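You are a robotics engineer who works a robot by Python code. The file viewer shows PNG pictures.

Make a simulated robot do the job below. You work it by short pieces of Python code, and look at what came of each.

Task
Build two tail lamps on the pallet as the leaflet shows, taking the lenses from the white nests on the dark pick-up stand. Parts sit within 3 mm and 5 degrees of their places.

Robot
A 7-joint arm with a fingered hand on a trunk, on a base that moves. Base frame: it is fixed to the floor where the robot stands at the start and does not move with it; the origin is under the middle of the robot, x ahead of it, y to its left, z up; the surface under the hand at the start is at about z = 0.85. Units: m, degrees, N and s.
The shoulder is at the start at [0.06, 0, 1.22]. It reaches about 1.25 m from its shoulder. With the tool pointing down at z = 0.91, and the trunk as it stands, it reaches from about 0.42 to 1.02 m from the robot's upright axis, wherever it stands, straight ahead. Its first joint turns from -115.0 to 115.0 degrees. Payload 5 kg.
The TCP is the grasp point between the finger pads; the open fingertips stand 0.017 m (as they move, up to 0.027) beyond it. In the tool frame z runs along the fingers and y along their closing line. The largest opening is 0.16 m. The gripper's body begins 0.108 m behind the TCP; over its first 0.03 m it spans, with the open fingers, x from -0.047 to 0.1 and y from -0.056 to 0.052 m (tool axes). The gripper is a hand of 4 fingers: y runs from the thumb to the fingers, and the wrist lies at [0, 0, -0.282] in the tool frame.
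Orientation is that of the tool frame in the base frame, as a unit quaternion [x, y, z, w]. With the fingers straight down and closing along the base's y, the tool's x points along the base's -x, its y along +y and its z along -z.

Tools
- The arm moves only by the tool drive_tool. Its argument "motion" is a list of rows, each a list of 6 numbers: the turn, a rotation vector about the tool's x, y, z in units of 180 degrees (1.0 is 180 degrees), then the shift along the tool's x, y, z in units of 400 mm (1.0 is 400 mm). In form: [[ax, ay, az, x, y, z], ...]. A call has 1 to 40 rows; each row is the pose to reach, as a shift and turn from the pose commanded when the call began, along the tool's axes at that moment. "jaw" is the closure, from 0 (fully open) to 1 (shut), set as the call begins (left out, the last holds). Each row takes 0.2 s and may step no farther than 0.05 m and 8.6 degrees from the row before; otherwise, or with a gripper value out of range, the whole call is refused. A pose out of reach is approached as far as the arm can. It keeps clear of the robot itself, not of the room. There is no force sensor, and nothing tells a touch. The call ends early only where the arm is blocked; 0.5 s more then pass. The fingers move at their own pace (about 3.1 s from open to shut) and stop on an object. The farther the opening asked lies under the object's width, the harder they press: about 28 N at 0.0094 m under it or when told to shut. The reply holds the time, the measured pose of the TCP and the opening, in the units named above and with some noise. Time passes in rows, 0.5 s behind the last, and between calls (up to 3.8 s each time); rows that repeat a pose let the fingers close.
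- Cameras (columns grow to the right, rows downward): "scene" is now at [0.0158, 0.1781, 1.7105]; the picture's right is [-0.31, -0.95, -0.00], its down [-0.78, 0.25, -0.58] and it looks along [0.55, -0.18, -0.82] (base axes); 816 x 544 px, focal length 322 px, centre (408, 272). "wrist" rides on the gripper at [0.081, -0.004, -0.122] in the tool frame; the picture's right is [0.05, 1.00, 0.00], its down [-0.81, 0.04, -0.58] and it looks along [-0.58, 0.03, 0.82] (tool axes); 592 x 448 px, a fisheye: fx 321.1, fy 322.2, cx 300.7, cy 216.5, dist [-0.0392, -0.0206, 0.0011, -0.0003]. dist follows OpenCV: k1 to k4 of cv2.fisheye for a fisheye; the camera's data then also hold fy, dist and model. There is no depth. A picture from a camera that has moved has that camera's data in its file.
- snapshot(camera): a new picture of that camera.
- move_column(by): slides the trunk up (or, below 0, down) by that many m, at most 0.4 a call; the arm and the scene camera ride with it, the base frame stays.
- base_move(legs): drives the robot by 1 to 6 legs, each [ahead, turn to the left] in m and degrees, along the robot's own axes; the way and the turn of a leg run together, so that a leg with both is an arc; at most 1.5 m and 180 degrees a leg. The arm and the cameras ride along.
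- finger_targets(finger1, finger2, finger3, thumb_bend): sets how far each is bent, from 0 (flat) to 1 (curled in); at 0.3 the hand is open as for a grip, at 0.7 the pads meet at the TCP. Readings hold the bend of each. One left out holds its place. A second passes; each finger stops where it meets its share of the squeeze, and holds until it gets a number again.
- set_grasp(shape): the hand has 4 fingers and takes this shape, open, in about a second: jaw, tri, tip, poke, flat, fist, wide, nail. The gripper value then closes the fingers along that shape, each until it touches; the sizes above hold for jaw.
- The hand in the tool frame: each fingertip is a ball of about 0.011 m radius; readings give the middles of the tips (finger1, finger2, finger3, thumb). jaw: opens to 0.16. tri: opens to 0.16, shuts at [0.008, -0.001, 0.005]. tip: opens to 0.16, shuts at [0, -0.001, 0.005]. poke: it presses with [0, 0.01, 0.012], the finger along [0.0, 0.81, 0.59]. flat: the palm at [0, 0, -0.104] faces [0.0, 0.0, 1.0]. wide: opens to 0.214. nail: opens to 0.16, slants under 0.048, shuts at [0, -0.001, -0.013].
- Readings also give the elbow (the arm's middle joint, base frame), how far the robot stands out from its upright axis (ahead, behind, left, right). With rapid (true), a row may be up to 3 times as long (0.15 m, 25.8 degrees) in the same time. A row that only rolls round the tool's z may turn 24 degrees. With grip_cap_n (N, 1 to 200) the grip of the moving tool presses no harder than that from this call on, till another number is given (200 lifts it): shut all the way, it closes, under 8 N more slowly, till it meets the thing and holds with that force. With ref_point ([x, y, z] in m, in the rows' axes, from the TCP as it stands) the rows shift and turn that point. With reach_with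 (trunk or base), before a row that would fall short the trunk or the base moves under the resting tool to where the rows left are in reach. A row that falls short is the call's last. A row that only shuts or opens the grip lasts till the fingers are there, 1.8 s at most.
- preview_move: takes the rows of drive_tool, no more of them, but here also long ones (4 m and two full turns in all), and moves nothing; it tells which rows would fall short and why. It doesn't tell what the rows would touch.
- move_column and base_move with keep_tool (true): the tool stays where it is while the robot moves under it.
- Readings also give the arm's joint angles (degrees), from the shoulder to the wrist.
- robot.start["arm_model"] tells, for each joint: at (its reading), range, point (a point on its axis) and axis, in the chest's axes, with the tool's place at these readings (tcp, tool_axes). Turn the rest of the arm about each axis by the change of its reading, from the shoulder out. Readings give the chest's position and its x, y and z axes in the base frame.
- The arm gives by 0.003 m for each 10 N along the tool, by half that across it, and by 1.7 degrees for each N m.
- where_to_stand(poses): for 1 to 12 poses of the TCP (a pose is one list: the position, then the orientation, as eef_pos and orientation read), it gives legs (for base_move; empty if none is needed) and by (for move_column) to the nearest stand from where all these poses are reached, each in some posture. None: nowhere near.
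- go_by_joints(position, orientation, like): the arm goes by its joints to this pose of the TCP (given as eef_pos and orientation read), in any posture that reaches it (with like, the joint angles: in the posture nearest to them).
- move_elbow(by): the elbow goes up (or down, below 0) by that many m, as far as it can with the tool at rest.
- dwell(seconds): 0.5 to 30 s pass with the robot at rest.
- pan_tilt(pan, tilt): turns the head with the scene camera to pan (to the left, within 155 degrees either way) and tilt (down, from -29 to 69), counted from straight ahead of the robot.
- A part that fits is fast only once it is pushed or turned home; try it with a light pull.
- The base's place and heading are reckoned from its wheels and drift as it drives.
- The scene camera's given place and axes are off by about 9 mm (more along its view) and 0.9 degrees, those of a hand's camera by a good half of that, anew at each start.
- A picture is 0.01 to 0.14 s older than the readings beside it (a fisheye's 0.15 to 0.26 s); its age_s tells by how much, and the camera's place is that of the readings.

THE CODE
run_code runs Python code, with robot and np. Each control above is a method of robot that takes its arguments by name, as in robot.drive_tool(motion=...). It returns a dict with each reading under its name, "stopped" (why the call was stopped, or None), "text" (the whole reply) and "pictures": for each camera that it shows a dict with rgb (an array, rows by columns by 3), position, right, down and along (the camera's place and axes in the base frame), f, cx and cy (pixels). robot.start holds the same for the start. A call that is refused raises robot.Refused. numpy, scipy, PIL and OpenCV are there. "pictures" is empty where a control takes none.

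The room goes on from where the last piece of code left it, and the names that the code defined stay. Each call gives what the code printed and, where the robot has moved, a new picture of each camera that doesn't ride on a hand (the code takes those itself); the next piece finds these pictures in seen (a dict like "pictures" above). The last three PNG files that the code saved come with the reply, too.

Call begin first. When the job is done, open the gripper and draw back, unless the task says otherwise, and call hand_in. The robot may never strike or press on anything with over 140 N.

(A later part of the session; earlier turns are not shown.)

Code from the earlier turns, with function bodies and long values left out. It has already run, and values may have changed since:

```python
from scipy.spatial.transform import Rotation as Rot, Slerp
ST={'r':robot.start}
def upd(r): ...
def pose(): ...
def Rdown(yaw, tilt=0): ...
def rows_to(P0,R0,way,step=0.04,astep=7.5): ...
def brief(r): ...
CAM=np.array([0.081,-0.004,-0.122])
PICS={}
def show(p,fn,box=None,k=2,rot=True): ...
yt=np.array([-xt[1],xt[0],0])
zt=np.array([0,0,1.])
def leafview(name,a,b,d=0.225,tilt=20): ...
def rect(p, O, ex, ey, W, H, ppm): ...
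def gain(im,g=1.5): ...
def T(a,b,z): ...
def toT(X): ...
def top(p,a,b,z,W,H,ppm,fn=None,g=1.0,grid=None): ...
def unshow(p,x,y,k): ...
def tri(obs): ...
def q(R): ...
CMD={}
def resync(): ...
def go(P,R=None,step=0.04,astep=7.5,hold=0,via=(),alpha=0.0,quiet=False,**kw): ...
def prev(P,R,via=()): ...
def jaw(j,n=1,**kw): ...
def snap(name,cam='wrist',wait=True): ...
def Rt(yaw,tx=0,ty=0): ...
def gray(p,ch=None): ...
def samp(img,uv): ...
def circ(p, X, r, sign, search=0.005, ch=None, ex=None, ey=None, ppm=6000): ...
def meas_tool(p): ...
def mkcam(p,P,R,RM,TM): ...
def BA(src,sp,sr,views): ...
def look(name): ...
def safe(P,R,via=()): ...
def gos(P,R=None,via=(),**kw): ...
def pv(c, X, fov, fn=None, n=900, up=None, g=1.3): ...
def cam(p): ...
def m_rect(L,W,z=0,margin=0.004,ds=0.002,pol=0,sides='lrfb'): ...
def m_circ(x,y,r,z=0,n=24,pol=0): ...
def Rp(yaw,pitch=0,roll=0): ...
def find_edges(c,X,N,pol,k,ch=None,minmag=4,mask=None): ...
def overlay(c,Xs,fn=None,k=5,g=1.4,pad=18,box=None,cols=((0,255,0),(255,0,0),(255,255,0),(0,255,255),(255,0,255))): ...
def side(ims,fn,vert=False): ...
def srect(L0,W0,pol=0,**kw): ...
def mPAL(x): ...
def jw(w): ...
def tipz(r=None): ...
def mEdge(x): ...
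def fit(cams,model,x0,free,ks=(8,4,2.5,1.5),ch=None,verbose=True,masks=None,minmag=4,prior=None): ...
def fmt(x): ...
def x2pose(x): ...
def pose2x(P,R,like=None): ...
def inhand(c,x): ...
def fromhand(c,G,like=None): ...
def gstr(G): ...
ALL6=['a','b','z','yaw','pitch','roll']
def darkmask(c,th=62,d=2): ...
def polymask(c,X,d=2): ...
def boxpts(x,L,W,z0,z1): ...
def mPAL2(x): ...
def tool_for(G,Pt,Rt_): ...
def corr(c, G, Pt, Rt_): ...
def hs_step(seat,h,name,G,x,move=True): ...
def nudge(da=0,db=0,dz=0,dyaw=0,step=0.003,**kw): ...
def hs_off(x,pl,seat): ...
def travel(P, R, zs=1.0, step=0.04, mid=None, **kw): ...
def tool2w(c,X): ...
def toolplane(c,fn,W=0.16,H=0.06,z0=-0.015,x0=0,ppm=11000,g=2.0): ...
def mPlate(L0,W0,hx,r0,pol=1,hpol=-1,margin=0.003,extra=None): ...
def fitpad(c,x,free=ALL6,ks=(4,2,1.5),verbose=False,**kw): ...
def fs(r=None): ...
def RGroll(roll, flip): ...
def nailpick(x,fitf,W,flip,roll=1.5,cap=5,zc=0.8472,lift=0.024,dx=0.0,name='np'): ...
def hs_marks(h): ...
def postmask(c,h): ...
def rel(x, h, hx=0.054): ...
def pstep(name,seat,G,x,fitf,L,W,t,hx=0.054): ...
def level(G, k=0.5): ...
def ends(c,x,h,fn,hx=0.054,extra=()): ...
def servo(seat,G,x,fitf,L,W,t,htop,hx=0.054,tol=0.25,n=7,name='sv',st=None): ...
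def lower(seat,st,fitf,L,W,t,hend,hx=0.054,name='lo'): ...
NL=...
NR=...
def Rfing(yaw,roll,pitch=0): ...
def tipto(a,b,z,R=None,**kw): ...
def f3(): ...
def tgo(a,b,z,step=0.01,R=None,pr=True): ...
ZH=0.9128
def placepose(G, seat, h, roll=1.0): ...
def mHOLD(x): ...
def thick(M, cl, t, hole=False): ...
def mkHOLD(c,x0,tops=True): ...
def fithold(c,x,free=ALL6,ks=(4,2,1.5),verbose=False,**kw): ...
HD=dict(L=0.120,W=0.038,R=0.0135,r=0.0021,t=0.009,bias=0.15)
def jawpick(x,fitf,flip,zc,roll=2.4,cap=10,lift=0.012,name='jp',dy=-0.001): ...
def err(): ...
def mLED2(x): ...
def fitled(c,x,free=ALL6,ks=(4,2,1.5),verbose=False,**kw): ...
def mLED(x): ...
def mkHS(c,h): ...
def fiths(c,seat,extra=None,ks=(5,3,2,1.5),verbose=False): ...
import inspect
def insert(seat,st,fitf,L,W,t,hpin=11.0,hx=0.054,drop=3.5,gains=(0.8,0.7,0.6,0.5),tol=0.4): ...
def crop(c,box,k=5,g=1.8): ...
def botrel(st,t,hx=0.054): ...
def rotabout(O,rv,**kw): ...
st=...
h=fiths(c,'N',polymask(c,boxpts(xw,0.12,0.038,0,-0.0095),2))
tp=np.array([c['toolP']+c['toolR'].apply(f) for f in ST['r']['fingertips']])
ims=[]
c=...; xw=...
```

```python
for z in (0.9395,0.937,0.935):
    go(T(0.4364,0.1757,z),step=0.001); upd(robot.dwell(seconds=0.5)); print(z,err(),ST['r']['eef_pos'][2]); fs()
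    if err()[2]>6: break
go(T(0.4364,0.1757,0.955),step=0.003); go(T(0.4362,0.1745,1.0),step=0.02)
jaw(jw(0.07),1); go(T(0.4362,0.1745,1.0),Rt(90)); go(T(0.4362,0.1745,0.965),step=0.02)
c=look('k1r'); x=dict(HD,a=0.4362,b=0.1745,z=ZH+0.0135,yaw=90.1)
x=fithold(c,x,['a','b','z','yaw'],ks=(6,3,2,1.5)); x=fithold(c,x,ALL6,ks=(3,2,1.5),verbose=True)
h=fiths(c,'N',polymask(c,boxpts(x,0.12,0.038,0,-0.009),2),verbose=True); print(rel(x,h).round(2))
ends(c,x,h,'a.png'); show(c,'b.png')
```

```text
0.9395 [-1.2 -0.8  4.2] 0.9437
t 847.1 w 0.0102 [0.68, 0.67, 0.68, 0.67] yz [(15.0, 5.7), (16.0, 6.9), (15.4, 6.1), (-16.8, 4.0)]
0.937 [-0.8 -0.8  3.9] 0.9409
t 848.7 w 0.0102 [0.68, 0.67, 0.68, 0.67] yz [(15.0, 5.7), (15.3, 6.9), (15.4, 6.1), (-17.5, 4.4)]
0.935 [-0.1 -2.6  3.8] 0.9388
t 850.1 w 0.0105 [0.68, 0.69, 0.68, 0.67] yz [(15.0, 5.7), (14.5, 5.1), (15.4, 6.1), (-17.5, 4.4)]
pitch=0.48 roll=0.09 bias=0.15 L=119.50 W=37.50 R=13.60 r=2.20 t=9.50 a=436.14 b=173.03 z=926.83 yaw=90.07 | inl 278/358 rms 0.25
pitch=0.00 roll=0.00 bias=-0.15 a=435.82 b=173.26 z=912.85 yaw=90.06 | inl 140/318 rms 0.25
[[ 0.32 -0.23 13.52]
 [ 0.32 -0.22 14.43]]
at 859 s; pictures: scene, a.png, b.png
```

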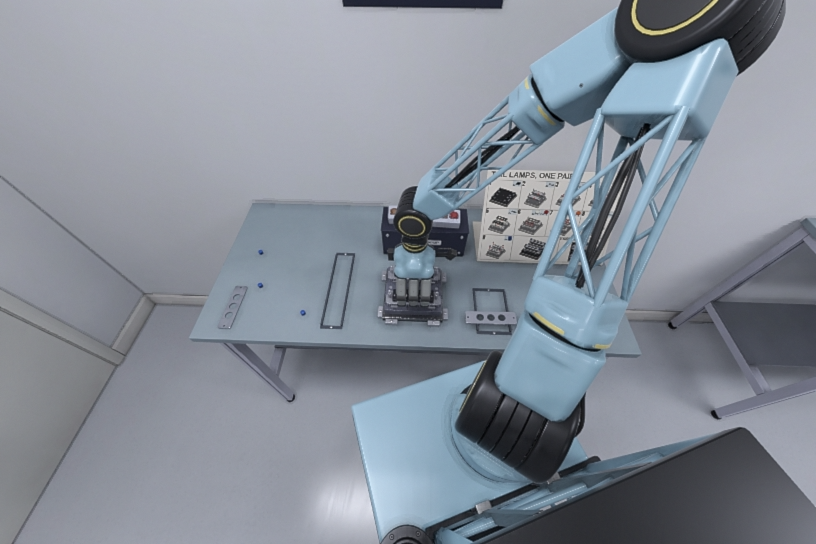

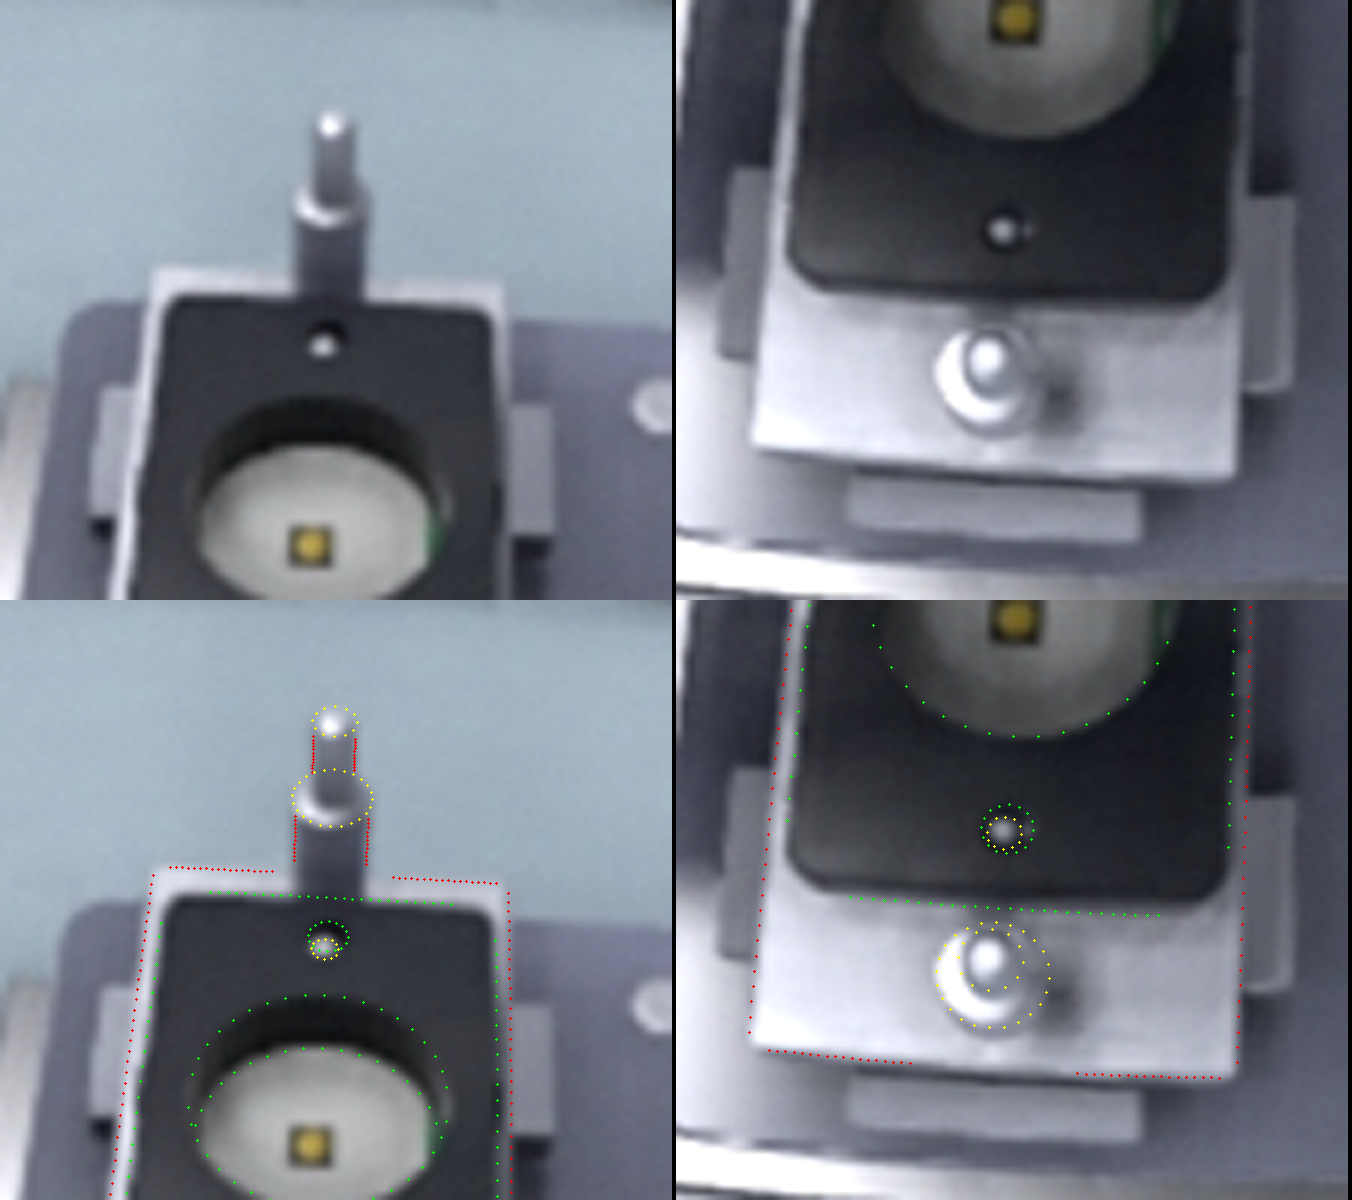

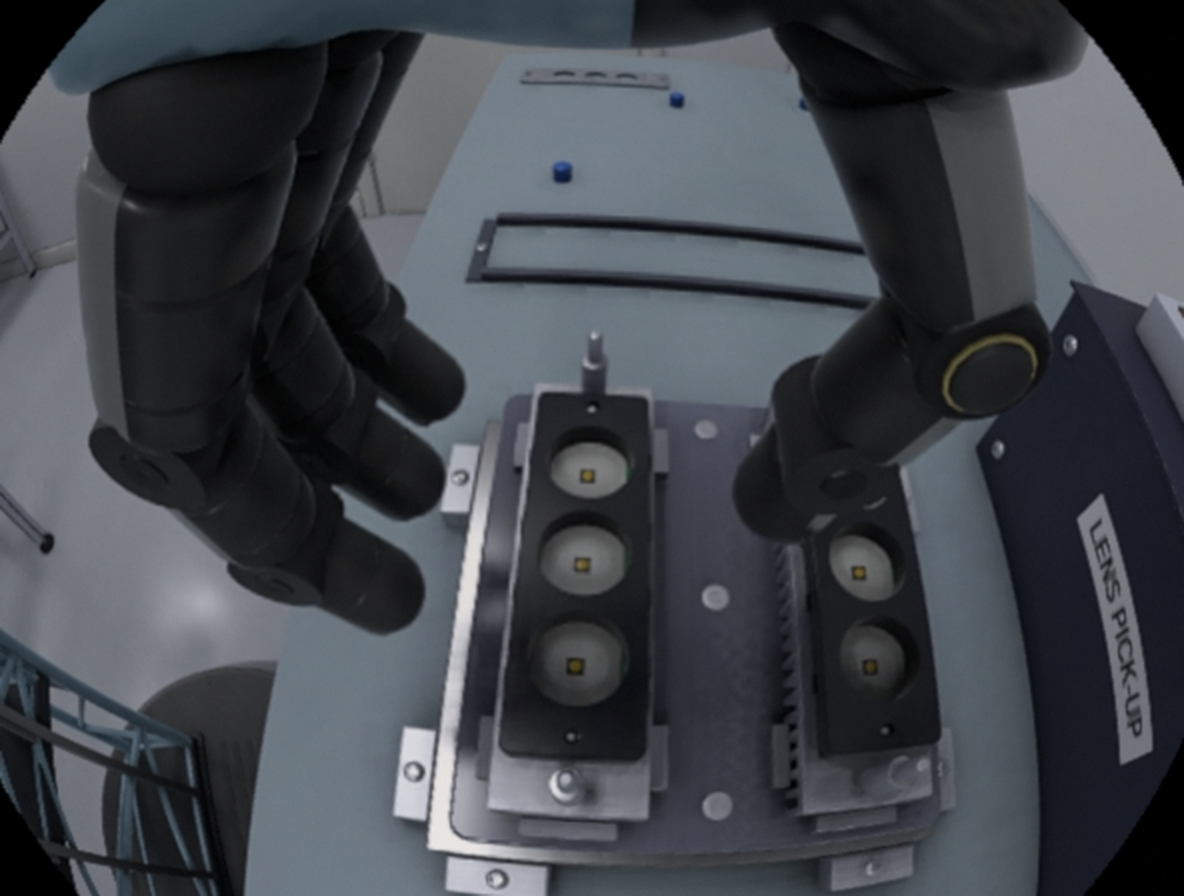

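```python
go(T(0.4362,0.1745,1.0),step=0.02); go(T(0.4362,0.1757,1.0),Rt(0,-2)); jaw(jw(0.010),2,grip_cap_n=30); upd(robot.dwell(seconds=1))
for a in (0.4362,0.5243):
    go(T(a,0.1757,0.975),step=0.02); go(T(a,0.1757,0.950),step=0.008)
    for z in (0.944,0.940,0.936,0.933,0.930):
        go(T(a,0.1757,z),step=0.0015); upd(robot.dwell(seconds=0.5)); print(z,err(),ST['r']['eef_pos'][2],end=' '); fs()
        if err()[2]>6.5: break
    c=look('prs%d'%(a*100))
    go(T(a,0.1757,0.955),step=0.004); go(T(a,0.1757,0.985),step=0.02)
side([crop(PICS['prs43'],(130,110,470,300),2.5,1.8),crop(PICS['prs52'],(130,110,470,300),2.5,1.8)],'a.png',True);
```

```text
0.944 [ 0.9 -0.3  0.6] 0.9446 t 869.1 w 0.0095 [0.68, 0.68, 0.68, 0.68] yz [(14.3, 6.5), (15.9, 6.4), (14.9, 5.9), (-16.8, 3.9)]
0.94 [ 0.7 -0.   3.8] 0.9438 t 870.6 w 0.0103 [0.68, 0.68, 0.68, 0.67] yz [(14.3, 6.5), (15.9, 6.4), (14.9, 5.9), (-19.3, 4.4)]
0.936 [-0.6 -0.9  4.2] 0.9402 t 872.1 w 0.0102 [0.68, 0.67, 0.68, 0.67] yz [(14.3, 6.5), (16.3, 7.0), (14.9, 5.9), (-17.9, 4.2)]
!! None err [-0.0002 -0.0025  0.0069] [ 0.19 -0.14  0.  ]
0.933 [-0.1 -2.9  6.9] 0.9399 t 873.4 w 0.0103 [0.68, 0.67, 0.68, 0.67] yz [(14.3, 6.5), (16.3, 7.0), (14.9, 5.9), (-17.9, 4.2)]
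0.944 [-0.2  1.5  0.7] 0.9447 t 880.8 w 0.0095 [0.68, 0.67, 0.68, 0.68] yz [(14.3, 6.5), (16.3, 7.0), (14.9, 5.9), (-17.9, 4.2)]
0.94 [-0.9 -0.4  2.4] 0.9424 t 882.1 w 0.0114 [0.68, 0.68, 0.68, 0.67] yz [(14.3, 6.5), (14.8, 6.7), (14.9, 5.9), (-17.6, 4.5)]
0.936 [-0.1 -0.9  4.3] 0.9403 t 883.9 w 0.0115 [0.68, 0.67, 0.68, 0.67] yz [(14.3, 6.5), (16.1, 5.7), (14.9, 5.9), (-18.9, 3.4)]
!! None err [ 0.0001 -0.0005  0.006 ] [ 0.28 -0.27  0.12]
0.933 [ 0.1 -0.5  5.9] 0.9389 t 885.3 w 0.0115 [0.68, 0.67, 0.68, 0.67] yz [(14.3, 6.5), (14.7, 7.0), (14.9, 5.9), (-17.3, 4.6)]
!! None err [ 0.     -0.0011  0.0091] [ 0.48 -0.43  0.11]
0.93 [ 0.  -1.4  9.1] 0.9391 t 886.6 w 0.0117 [0.68, 0.67, 0.68, 0.67] yz [(14.3, 6.5), (14.7, 7.0), (14.9, 5.9), (-17.3, 4.6)]
at 890 s; pictures: scene, a.png
```

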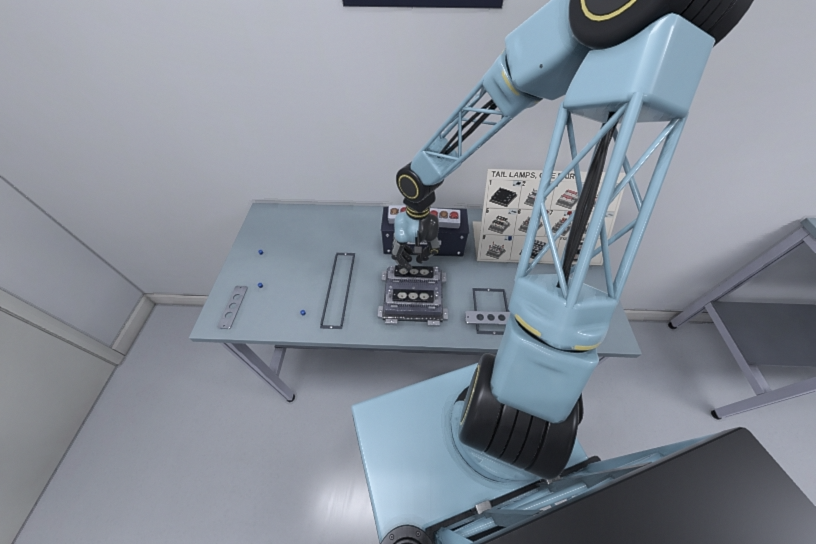

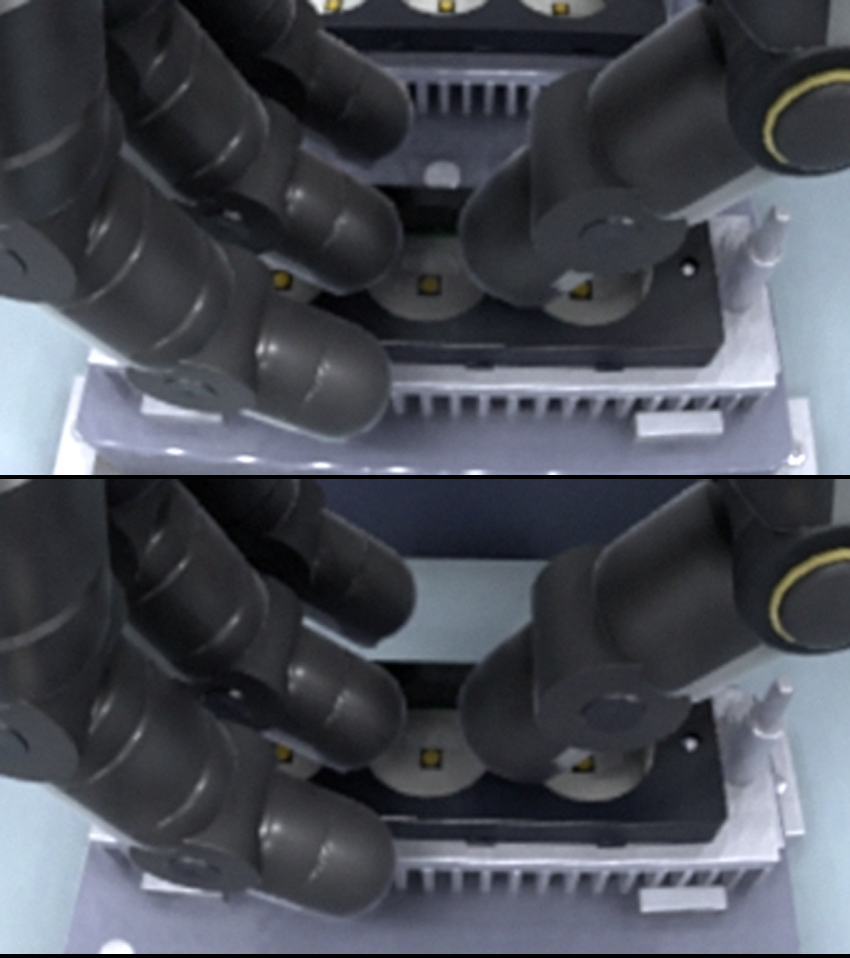

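```python
go(T(0.53,0.175,1.10),Rt(0),step=0.03); jaw(jw(0.10),2)
gos(T(0.70,0.21,1.05),Rt(0),via=[(T(0.70,0.21,1.10),Rt(0))],step=0.03)
c1=look('nl0')
gos(T(0.70,0.10,1.06),Rt(0),step=0.03); c2=look('nr0')
side([top(c1,0.7078,0.2114,1.0,0.12,0.075,10000,None,g=1.1,grid=0.01),top(c2,0.6958,0.0854,1.0,0.12,0.075,10000,None,g=1.1,grid=0.01)],'a.png',True)
show(c1,'b.png')
```

```text
at 898 s; pictures: scene, a.png, b.png
```

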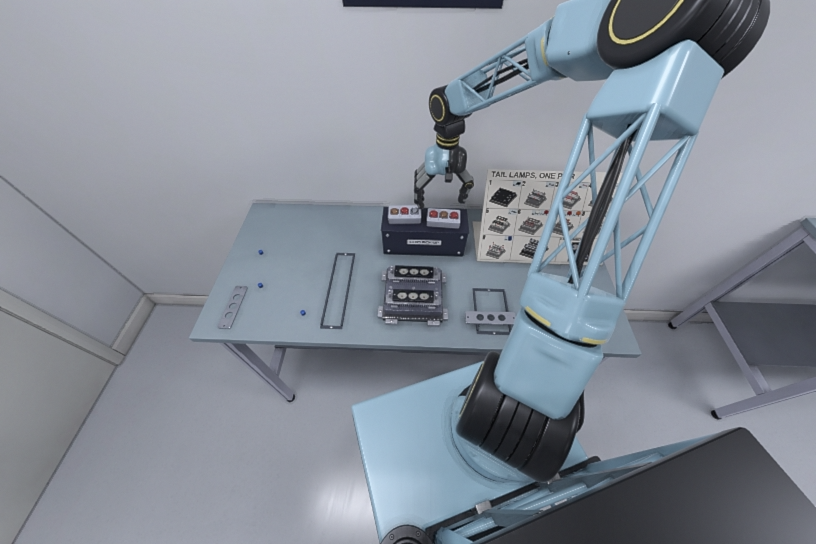

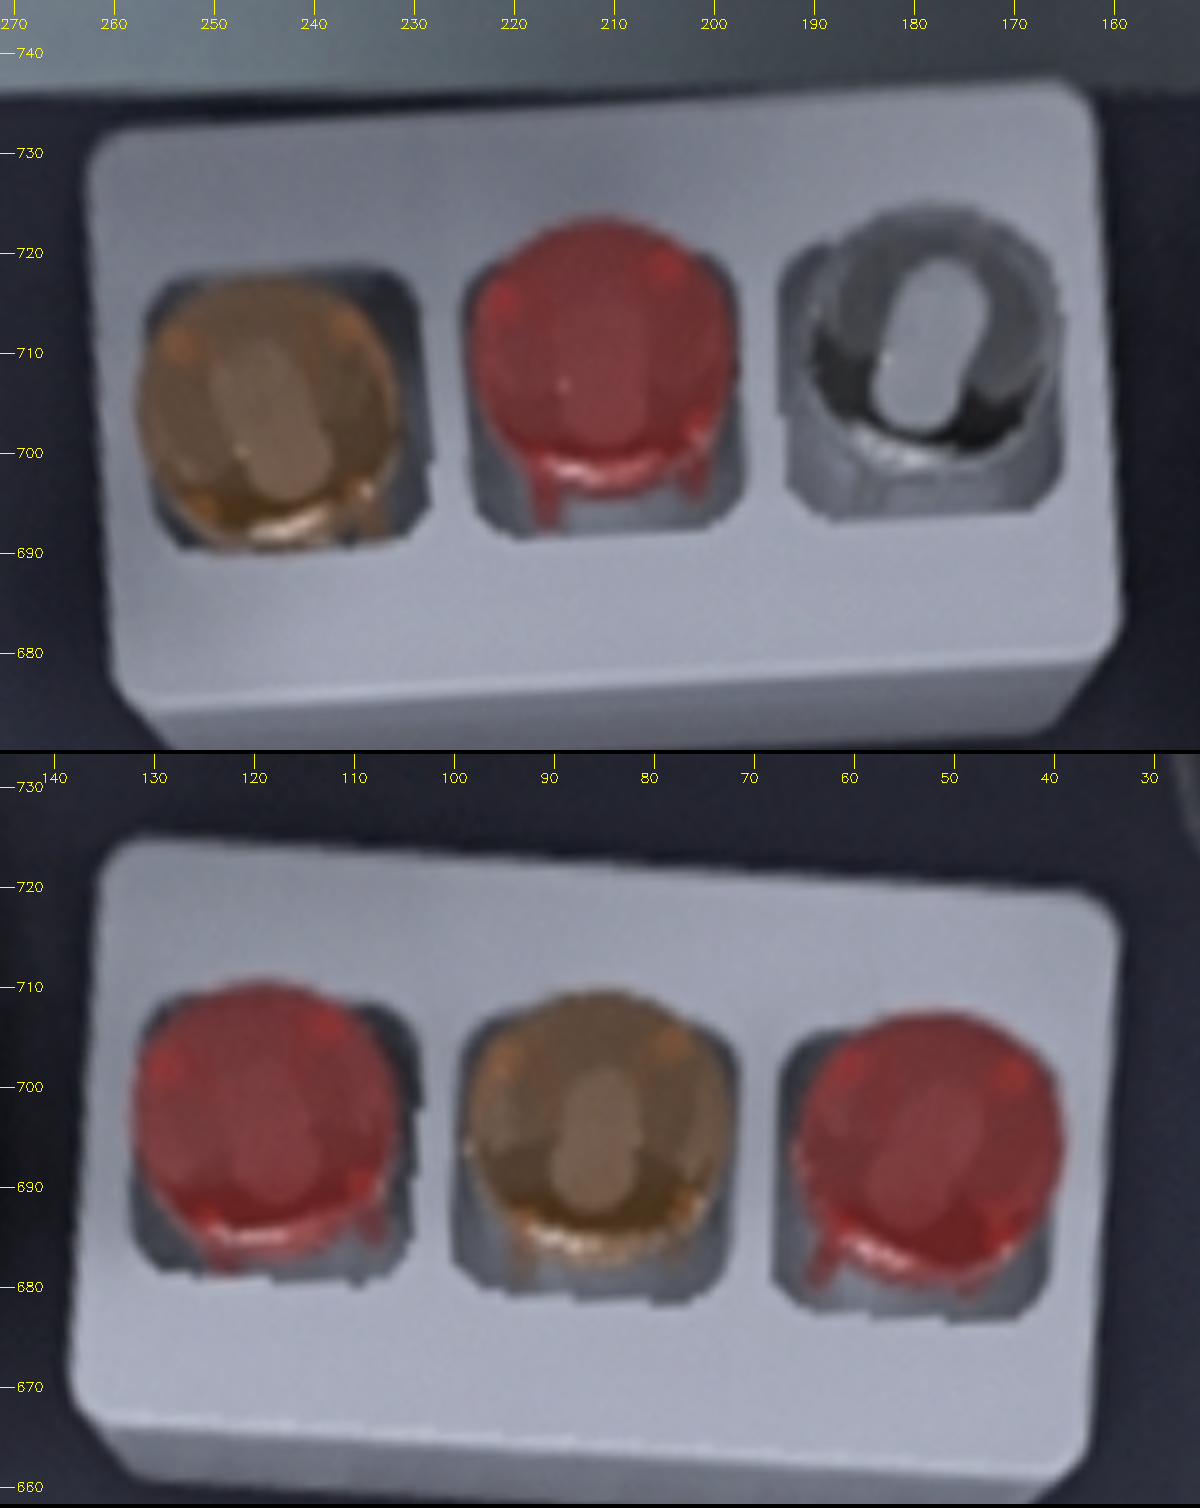

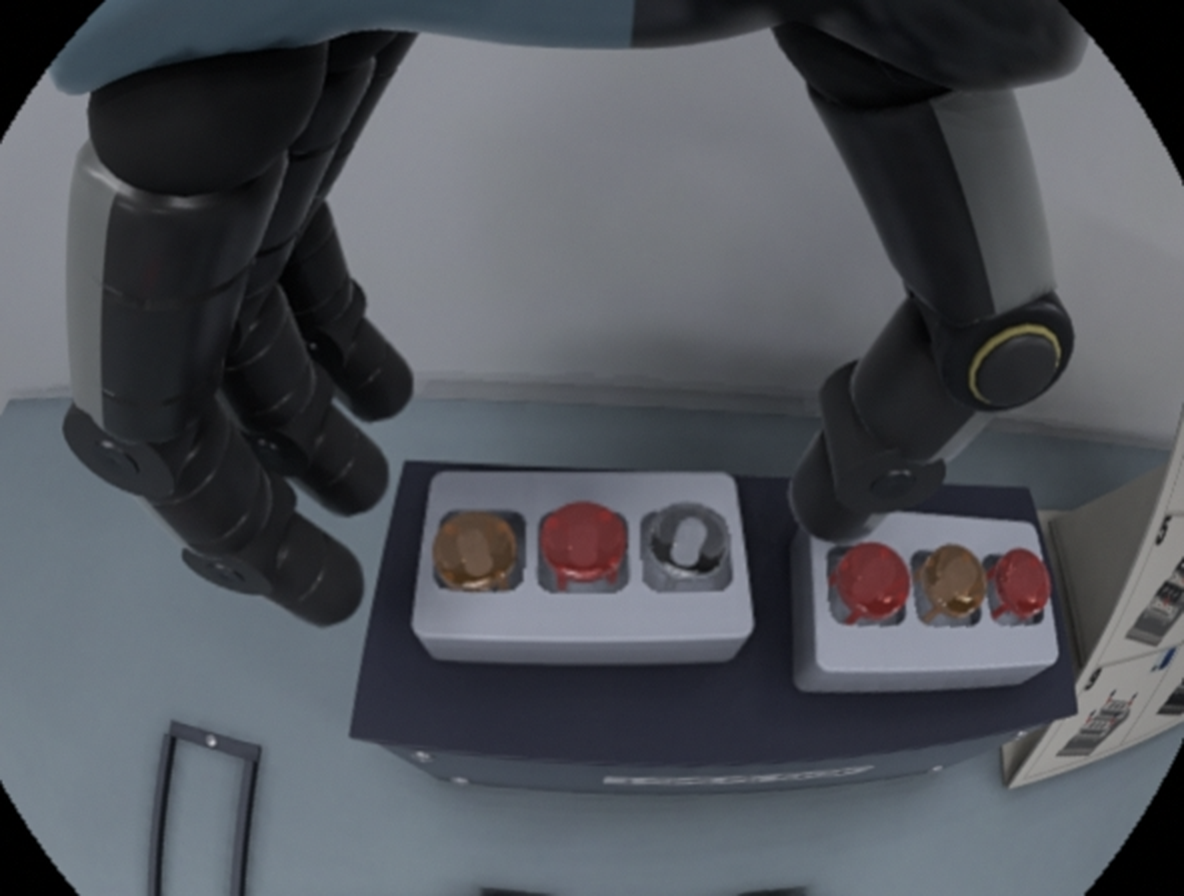

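```python
jaw(0.0,1)
gos(T(0.66,0.21,1.10),Rt(0),step=0.03)
def campose(X,az,el,d):
    # tool pose so that the camera looks at X from distance d, elevation el, with tool yaw az
    R=Rt(az)*Rot.from_euler('y',-(54.7-el),degrees=True)
    ax=R.apply([-0.58,0.03,0.82]); ax/=np.linalg.norm(ax)
    return X-d*ax-R.apply(CAM),R
P,R=campose(T(0.7078,0.2114,1.0),0,20,0.20); print(toT(P),toT(R.apply([0,0,1])),toT(P+R.apply(CAM)))
P=P+0.02*zt
for f in ST['r']['fingertips']: print(toT(P+R.apply(f)).round(3))
print(safe(P,R,[]))
```

```text
[0.65602396 0.20942889 1.01427402] [ 5.69279523e-01 -4.70756136e-17 -8.22144041e-01] [0.51997819 0.20542889 1.06846395]
[0.635 0.3   1.012]
[0.66  0.3   1.029]
[0.685 0.299 1.046]
[0.658 0.117 1.031]
True
at 901 s; pictures: scene
```

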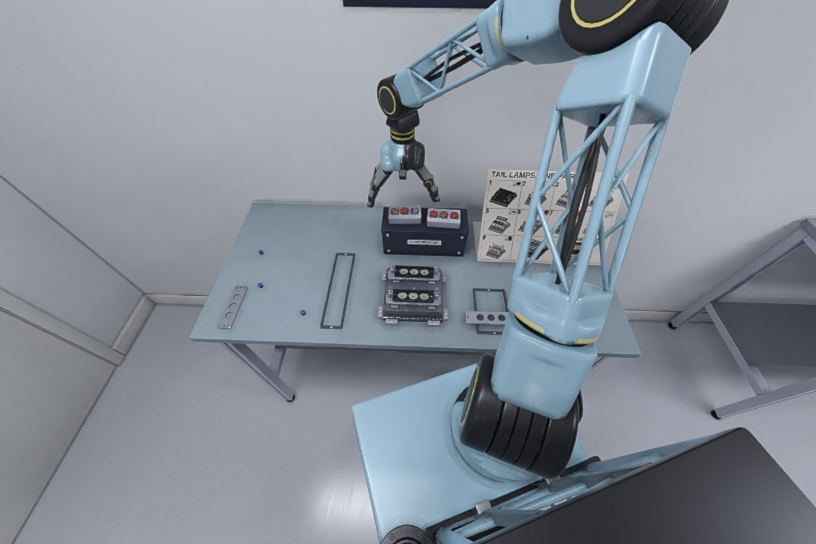

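```python
R=Rt(0)*Rot.from_euler('y',-60,degrees=True); P=T(0.595,0.215,1.04)-R.apply(CAM); print(toT(P))
for f in ST['r']['fingertips']: print(toT(P+R.apply(f)).round(3))
gos(P+0.06*zt,R,step=0.03); gos(P,R,step=0.015)
c3=look('nl1'); brief(ST['r'])
i1=pv(c3,T(0.7078,0.2114,1.0),(0.12,0.05),None,1400,g=1.2)[::-1,::-1]
i2=pv(c3,T(0.6958,0.0854,1.0),(0.10,0.05),None,1400,g=1.2)[::-1,::-1]
side([i1,i2],'a.png',True); show(c3,'b.png')
```

```text
[0.7411551  0.219      1.04914806]
[0.732 0.309 1.02 ]
[0.747 0.31  1.046]
[0.762 0.309 1.072]
[0.744 0.126 1.047]
t 905.0 pos [0.7703, -0.0536, 1.0494] q [0.153, 0.852, -0.088, 0.493] w 0.1598 stop None J [19.1, 35.5, 26.2, 130.4, -144.8, 52.4, 64.6]
at 905 s; pictures: scene, a.png, b.png
```

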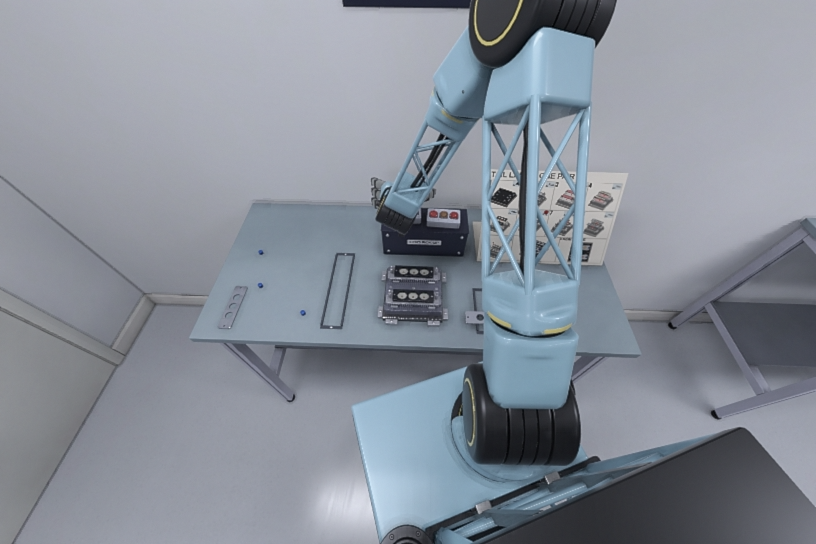

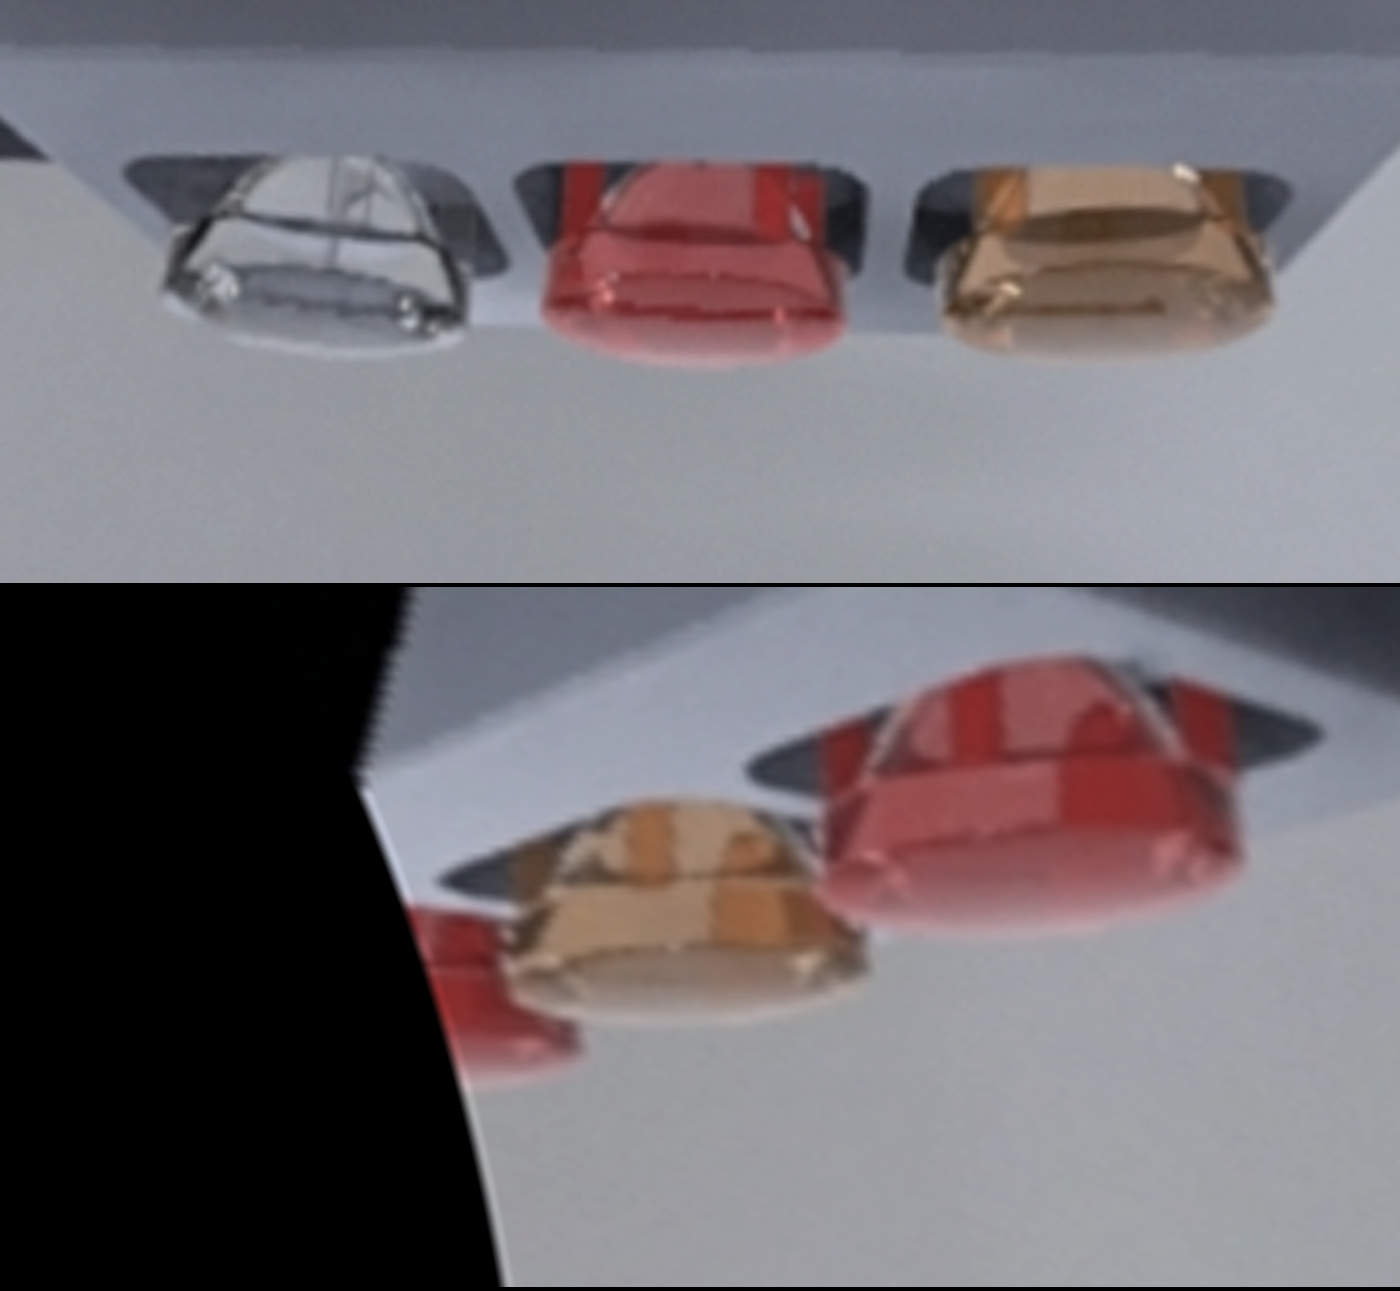

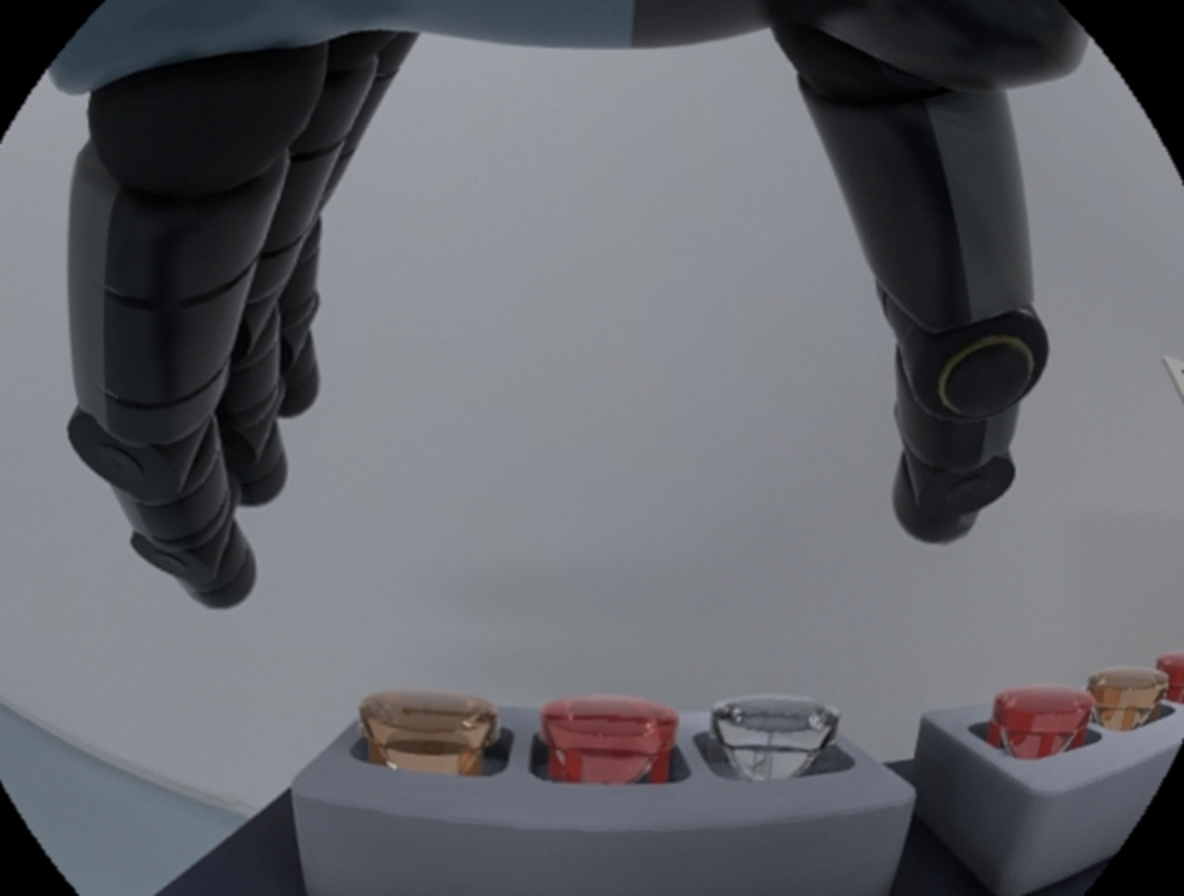

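```python
R=CMD['R']
gos(CMD['P']+0.02*zt,R); gos(CMD['P']-0.10*yt,R,step=0.025); c4=look('nr1')
gos(CMD['P']+0.05*zt+0.04*yt,R); gos(T(0.70,0.16,1.11),Rt(0),step=0.03); jaw(jw(0.08),1)
gos(T(0.70,0.19,1.11),Rt(90),step=0.03)
gos(T(0.706,0.25,1.045),Rt(90),step=0.02); c5=look('nl2')
gos(T(0.696,0.13,1.045),Rt(90),step=0.02); c6=look('nr2')
side([top(c5,0.7078,0.2114,1.006,0.12,0.06,11000,None,g=1.1,grid=0.01),top(c6,0.6958,0.0854,1.006,0.12,0.06,11000,None,g=1.1,grid=0.01)],'a.png',True)
side([pv(c4,T(0.6958,0.0854,1.0),(0.12,0.05),None,1400,g=1.2,up=-zt),pv(c3,T(0.7078,0.2114,1.0),(0.12,0.05),None,1400,g=1.2,up=-zt)],'b.png',True)
print(NL,NR); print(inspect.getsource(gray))
```

```text
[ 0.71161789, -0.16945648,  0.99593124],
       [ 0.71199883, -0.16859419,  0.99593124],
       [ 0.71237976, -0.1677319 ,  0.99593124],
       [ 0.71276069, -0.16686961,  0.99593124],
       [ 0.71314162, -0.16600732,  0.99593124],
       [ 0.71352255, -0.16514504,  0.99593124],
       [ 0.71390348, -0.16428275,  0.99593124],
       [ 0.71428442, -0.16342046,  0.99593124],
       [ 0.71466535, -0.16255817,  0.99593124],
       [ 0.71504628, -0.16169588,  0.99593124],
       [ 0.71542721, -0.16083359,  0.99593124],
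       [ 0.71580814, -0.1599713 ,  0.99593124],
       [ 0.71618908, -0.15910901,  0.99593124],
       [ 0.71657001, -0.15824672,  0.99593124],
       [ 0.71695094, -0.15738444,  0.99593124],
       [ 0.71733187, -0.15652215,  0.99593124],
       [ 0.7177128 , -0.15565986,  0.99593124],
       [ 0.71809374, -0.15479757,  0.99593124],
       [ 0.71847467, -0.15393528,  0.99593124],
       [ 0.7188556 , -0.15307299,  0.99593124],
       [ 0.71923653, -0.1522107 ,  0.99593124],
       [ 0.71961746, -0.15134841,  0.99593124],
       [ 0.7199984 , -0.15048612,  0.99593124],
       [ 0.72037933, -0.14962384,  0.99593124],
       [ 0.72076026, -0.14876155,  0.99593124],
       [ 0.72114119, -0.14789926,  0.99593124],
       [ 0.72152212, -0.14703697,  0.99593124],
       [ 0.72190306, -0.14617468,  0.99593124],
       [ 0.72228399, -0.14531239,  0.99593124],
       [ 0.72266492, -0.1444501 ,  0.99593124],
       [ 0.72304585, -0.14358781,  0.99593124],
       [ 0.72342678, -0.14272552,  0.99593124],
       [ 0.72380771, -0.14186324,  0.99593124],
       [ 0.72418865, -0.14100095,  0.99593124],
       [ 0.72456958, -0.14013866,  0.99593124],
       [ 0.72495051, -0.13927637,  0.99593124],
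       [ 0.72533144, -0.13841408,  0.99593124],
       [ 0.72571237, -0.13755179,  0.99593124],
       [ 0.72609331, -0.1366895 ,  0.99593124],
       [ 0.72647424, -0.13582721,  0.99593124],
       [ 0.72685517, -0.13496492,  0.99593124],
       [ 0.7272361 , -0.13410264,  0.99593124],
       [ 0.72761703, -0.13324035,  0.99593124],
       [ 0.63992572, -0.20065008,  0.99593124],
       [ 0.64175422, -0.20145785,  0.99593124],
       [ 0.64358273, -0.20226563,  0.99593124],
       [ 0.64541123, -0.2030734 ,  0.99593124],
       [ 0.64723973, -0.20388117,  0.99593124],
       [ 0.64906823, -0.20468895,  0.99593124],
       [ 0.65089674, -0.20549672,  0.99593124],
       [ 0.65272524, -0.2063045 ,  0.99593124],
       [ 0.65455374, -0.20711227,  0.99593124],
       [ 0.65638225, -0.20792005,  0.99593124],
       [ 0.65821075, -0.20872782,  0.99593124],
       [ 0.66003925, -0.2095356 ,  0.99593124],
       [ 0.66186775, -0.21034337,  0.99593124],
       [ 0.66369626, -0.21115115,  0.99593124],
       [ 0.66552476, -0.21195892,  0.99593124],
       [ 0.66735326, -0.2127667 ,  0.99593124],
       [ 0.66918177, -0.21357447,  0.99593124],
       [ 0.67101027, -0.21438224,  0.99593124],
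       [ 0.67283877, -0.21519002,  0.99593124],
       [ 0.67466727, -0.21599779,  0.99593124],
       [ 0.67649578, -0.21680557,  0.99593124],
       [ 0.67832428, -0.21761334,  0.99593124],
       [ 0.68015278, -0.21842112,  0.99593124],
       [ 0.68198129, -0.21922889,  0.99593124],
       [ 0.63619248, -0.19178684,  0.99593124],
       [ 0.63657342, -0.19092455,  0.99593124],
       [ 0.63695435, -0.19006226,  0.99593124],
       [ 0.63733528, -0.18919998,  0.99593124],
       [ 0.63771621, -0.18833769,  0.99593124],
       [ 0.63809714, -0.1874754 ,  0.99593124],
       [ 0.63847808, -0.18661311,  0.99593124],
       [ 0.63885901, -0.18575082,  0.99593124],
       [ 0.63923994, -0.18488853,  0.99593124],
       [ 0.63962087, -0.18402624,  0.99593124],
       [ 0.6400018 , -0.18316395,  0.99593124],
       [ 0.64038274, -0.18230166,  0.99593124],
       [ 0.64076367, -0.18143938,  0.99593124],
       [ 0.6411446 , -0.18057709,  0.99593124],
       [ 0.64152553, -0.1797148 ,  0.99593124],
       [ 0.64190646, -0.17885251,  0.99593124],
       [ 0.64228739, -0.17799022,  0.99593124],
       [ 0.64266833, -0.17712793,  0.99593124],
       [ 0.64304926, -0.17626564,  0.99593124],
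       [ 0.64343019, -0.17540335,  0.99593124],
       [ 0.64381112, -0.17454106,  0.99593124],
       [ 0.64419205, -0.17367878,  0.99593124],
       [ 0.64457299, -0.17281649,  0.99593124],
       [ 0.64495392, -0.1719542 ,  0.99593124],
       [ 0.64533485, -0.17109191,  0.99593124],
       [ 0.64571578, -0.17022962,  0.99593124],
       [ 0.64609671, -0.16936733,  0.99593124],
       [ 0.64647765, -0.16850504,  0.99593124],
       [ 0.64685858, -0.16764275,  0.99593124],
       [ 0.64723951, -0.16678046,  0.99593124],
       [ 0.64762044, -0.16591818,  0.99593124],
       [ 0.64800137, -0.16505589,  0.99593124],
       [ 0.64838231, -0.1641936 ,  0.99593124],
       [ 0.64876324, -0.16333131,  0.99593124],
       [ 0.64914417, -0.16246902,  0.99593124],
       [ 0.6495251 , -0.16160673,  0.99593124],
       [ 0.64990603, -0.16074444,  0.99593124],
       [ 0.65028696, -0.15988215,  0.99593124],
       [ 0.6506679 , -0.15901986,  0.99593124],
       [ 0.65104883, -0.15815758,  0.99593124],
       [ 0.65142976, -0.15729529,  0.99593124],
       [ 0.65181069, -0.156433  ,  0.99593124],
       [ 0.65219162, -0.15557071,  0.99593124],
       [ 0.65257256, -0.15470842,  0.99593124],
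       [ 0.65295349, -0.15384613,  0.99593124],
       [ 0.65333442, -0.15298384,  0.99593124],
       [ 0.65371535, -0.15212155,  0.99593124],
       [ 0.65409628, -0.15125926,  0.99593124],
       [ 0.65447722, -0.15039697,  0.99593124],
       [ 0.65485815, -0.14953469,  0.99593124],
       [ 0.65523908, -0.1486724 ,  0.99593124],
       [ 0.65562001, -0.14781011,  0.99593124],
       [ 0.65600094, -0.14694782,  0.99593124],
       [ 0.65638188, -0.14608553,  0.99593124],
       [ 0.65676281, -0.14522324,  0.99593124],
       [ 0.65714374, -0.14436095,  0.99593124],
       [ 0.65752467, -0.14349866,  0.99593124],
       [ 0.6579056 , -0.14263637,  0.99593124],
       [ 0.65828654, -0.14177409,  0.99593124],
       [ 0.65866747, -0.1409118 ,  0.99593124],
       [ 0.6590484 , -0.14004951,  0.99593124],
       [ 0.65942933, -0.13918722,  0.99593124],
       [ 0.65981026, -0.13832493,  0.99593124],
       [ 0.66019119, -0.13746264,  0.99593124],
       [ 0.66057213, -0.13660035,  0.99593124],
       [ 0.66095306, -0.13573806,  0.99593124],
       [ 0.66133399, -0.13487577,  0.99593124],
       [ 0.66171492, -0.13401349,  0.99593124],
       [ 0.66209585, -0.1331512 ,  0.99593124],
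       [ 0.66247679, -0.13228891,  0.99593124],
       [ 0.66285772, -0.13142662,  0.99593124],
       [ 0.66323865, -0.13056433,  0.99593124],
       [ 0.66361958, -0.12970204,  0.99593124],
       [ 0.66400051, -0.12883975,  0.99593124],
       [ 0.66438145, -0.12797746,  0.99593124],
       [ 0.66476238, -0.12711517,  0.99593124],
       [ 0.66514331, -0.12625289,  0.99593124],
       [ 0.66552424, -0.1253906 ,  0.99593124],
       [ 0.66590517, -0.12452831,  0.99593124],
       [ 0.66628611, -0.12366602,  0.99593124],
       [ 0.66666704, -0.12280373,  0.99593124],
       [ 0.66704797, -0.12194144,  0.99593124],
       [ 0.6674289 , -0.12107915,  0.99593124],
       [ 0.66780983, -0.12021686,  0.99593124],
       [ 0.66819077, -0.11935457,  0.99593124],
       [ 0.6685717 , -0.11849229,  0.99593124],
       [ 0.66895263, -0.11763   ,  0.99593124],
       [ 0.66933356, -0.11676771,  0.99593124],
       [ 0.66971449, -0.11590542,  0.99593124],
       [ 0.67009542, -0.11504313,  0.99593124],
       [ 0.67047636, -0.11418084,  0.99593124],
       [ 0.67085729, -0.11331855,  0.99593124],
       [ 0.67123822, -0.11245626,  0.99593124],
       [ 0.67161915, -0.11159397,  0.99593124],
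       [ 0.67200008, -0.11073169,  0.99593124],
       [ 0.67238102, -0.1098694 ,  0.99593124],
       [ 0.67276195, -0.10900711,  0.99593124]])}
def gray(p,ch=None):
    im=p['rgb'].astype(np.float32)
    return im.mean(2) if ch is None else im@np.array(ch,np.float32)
at 921 s; pictures: scene, a.png, b.png
```

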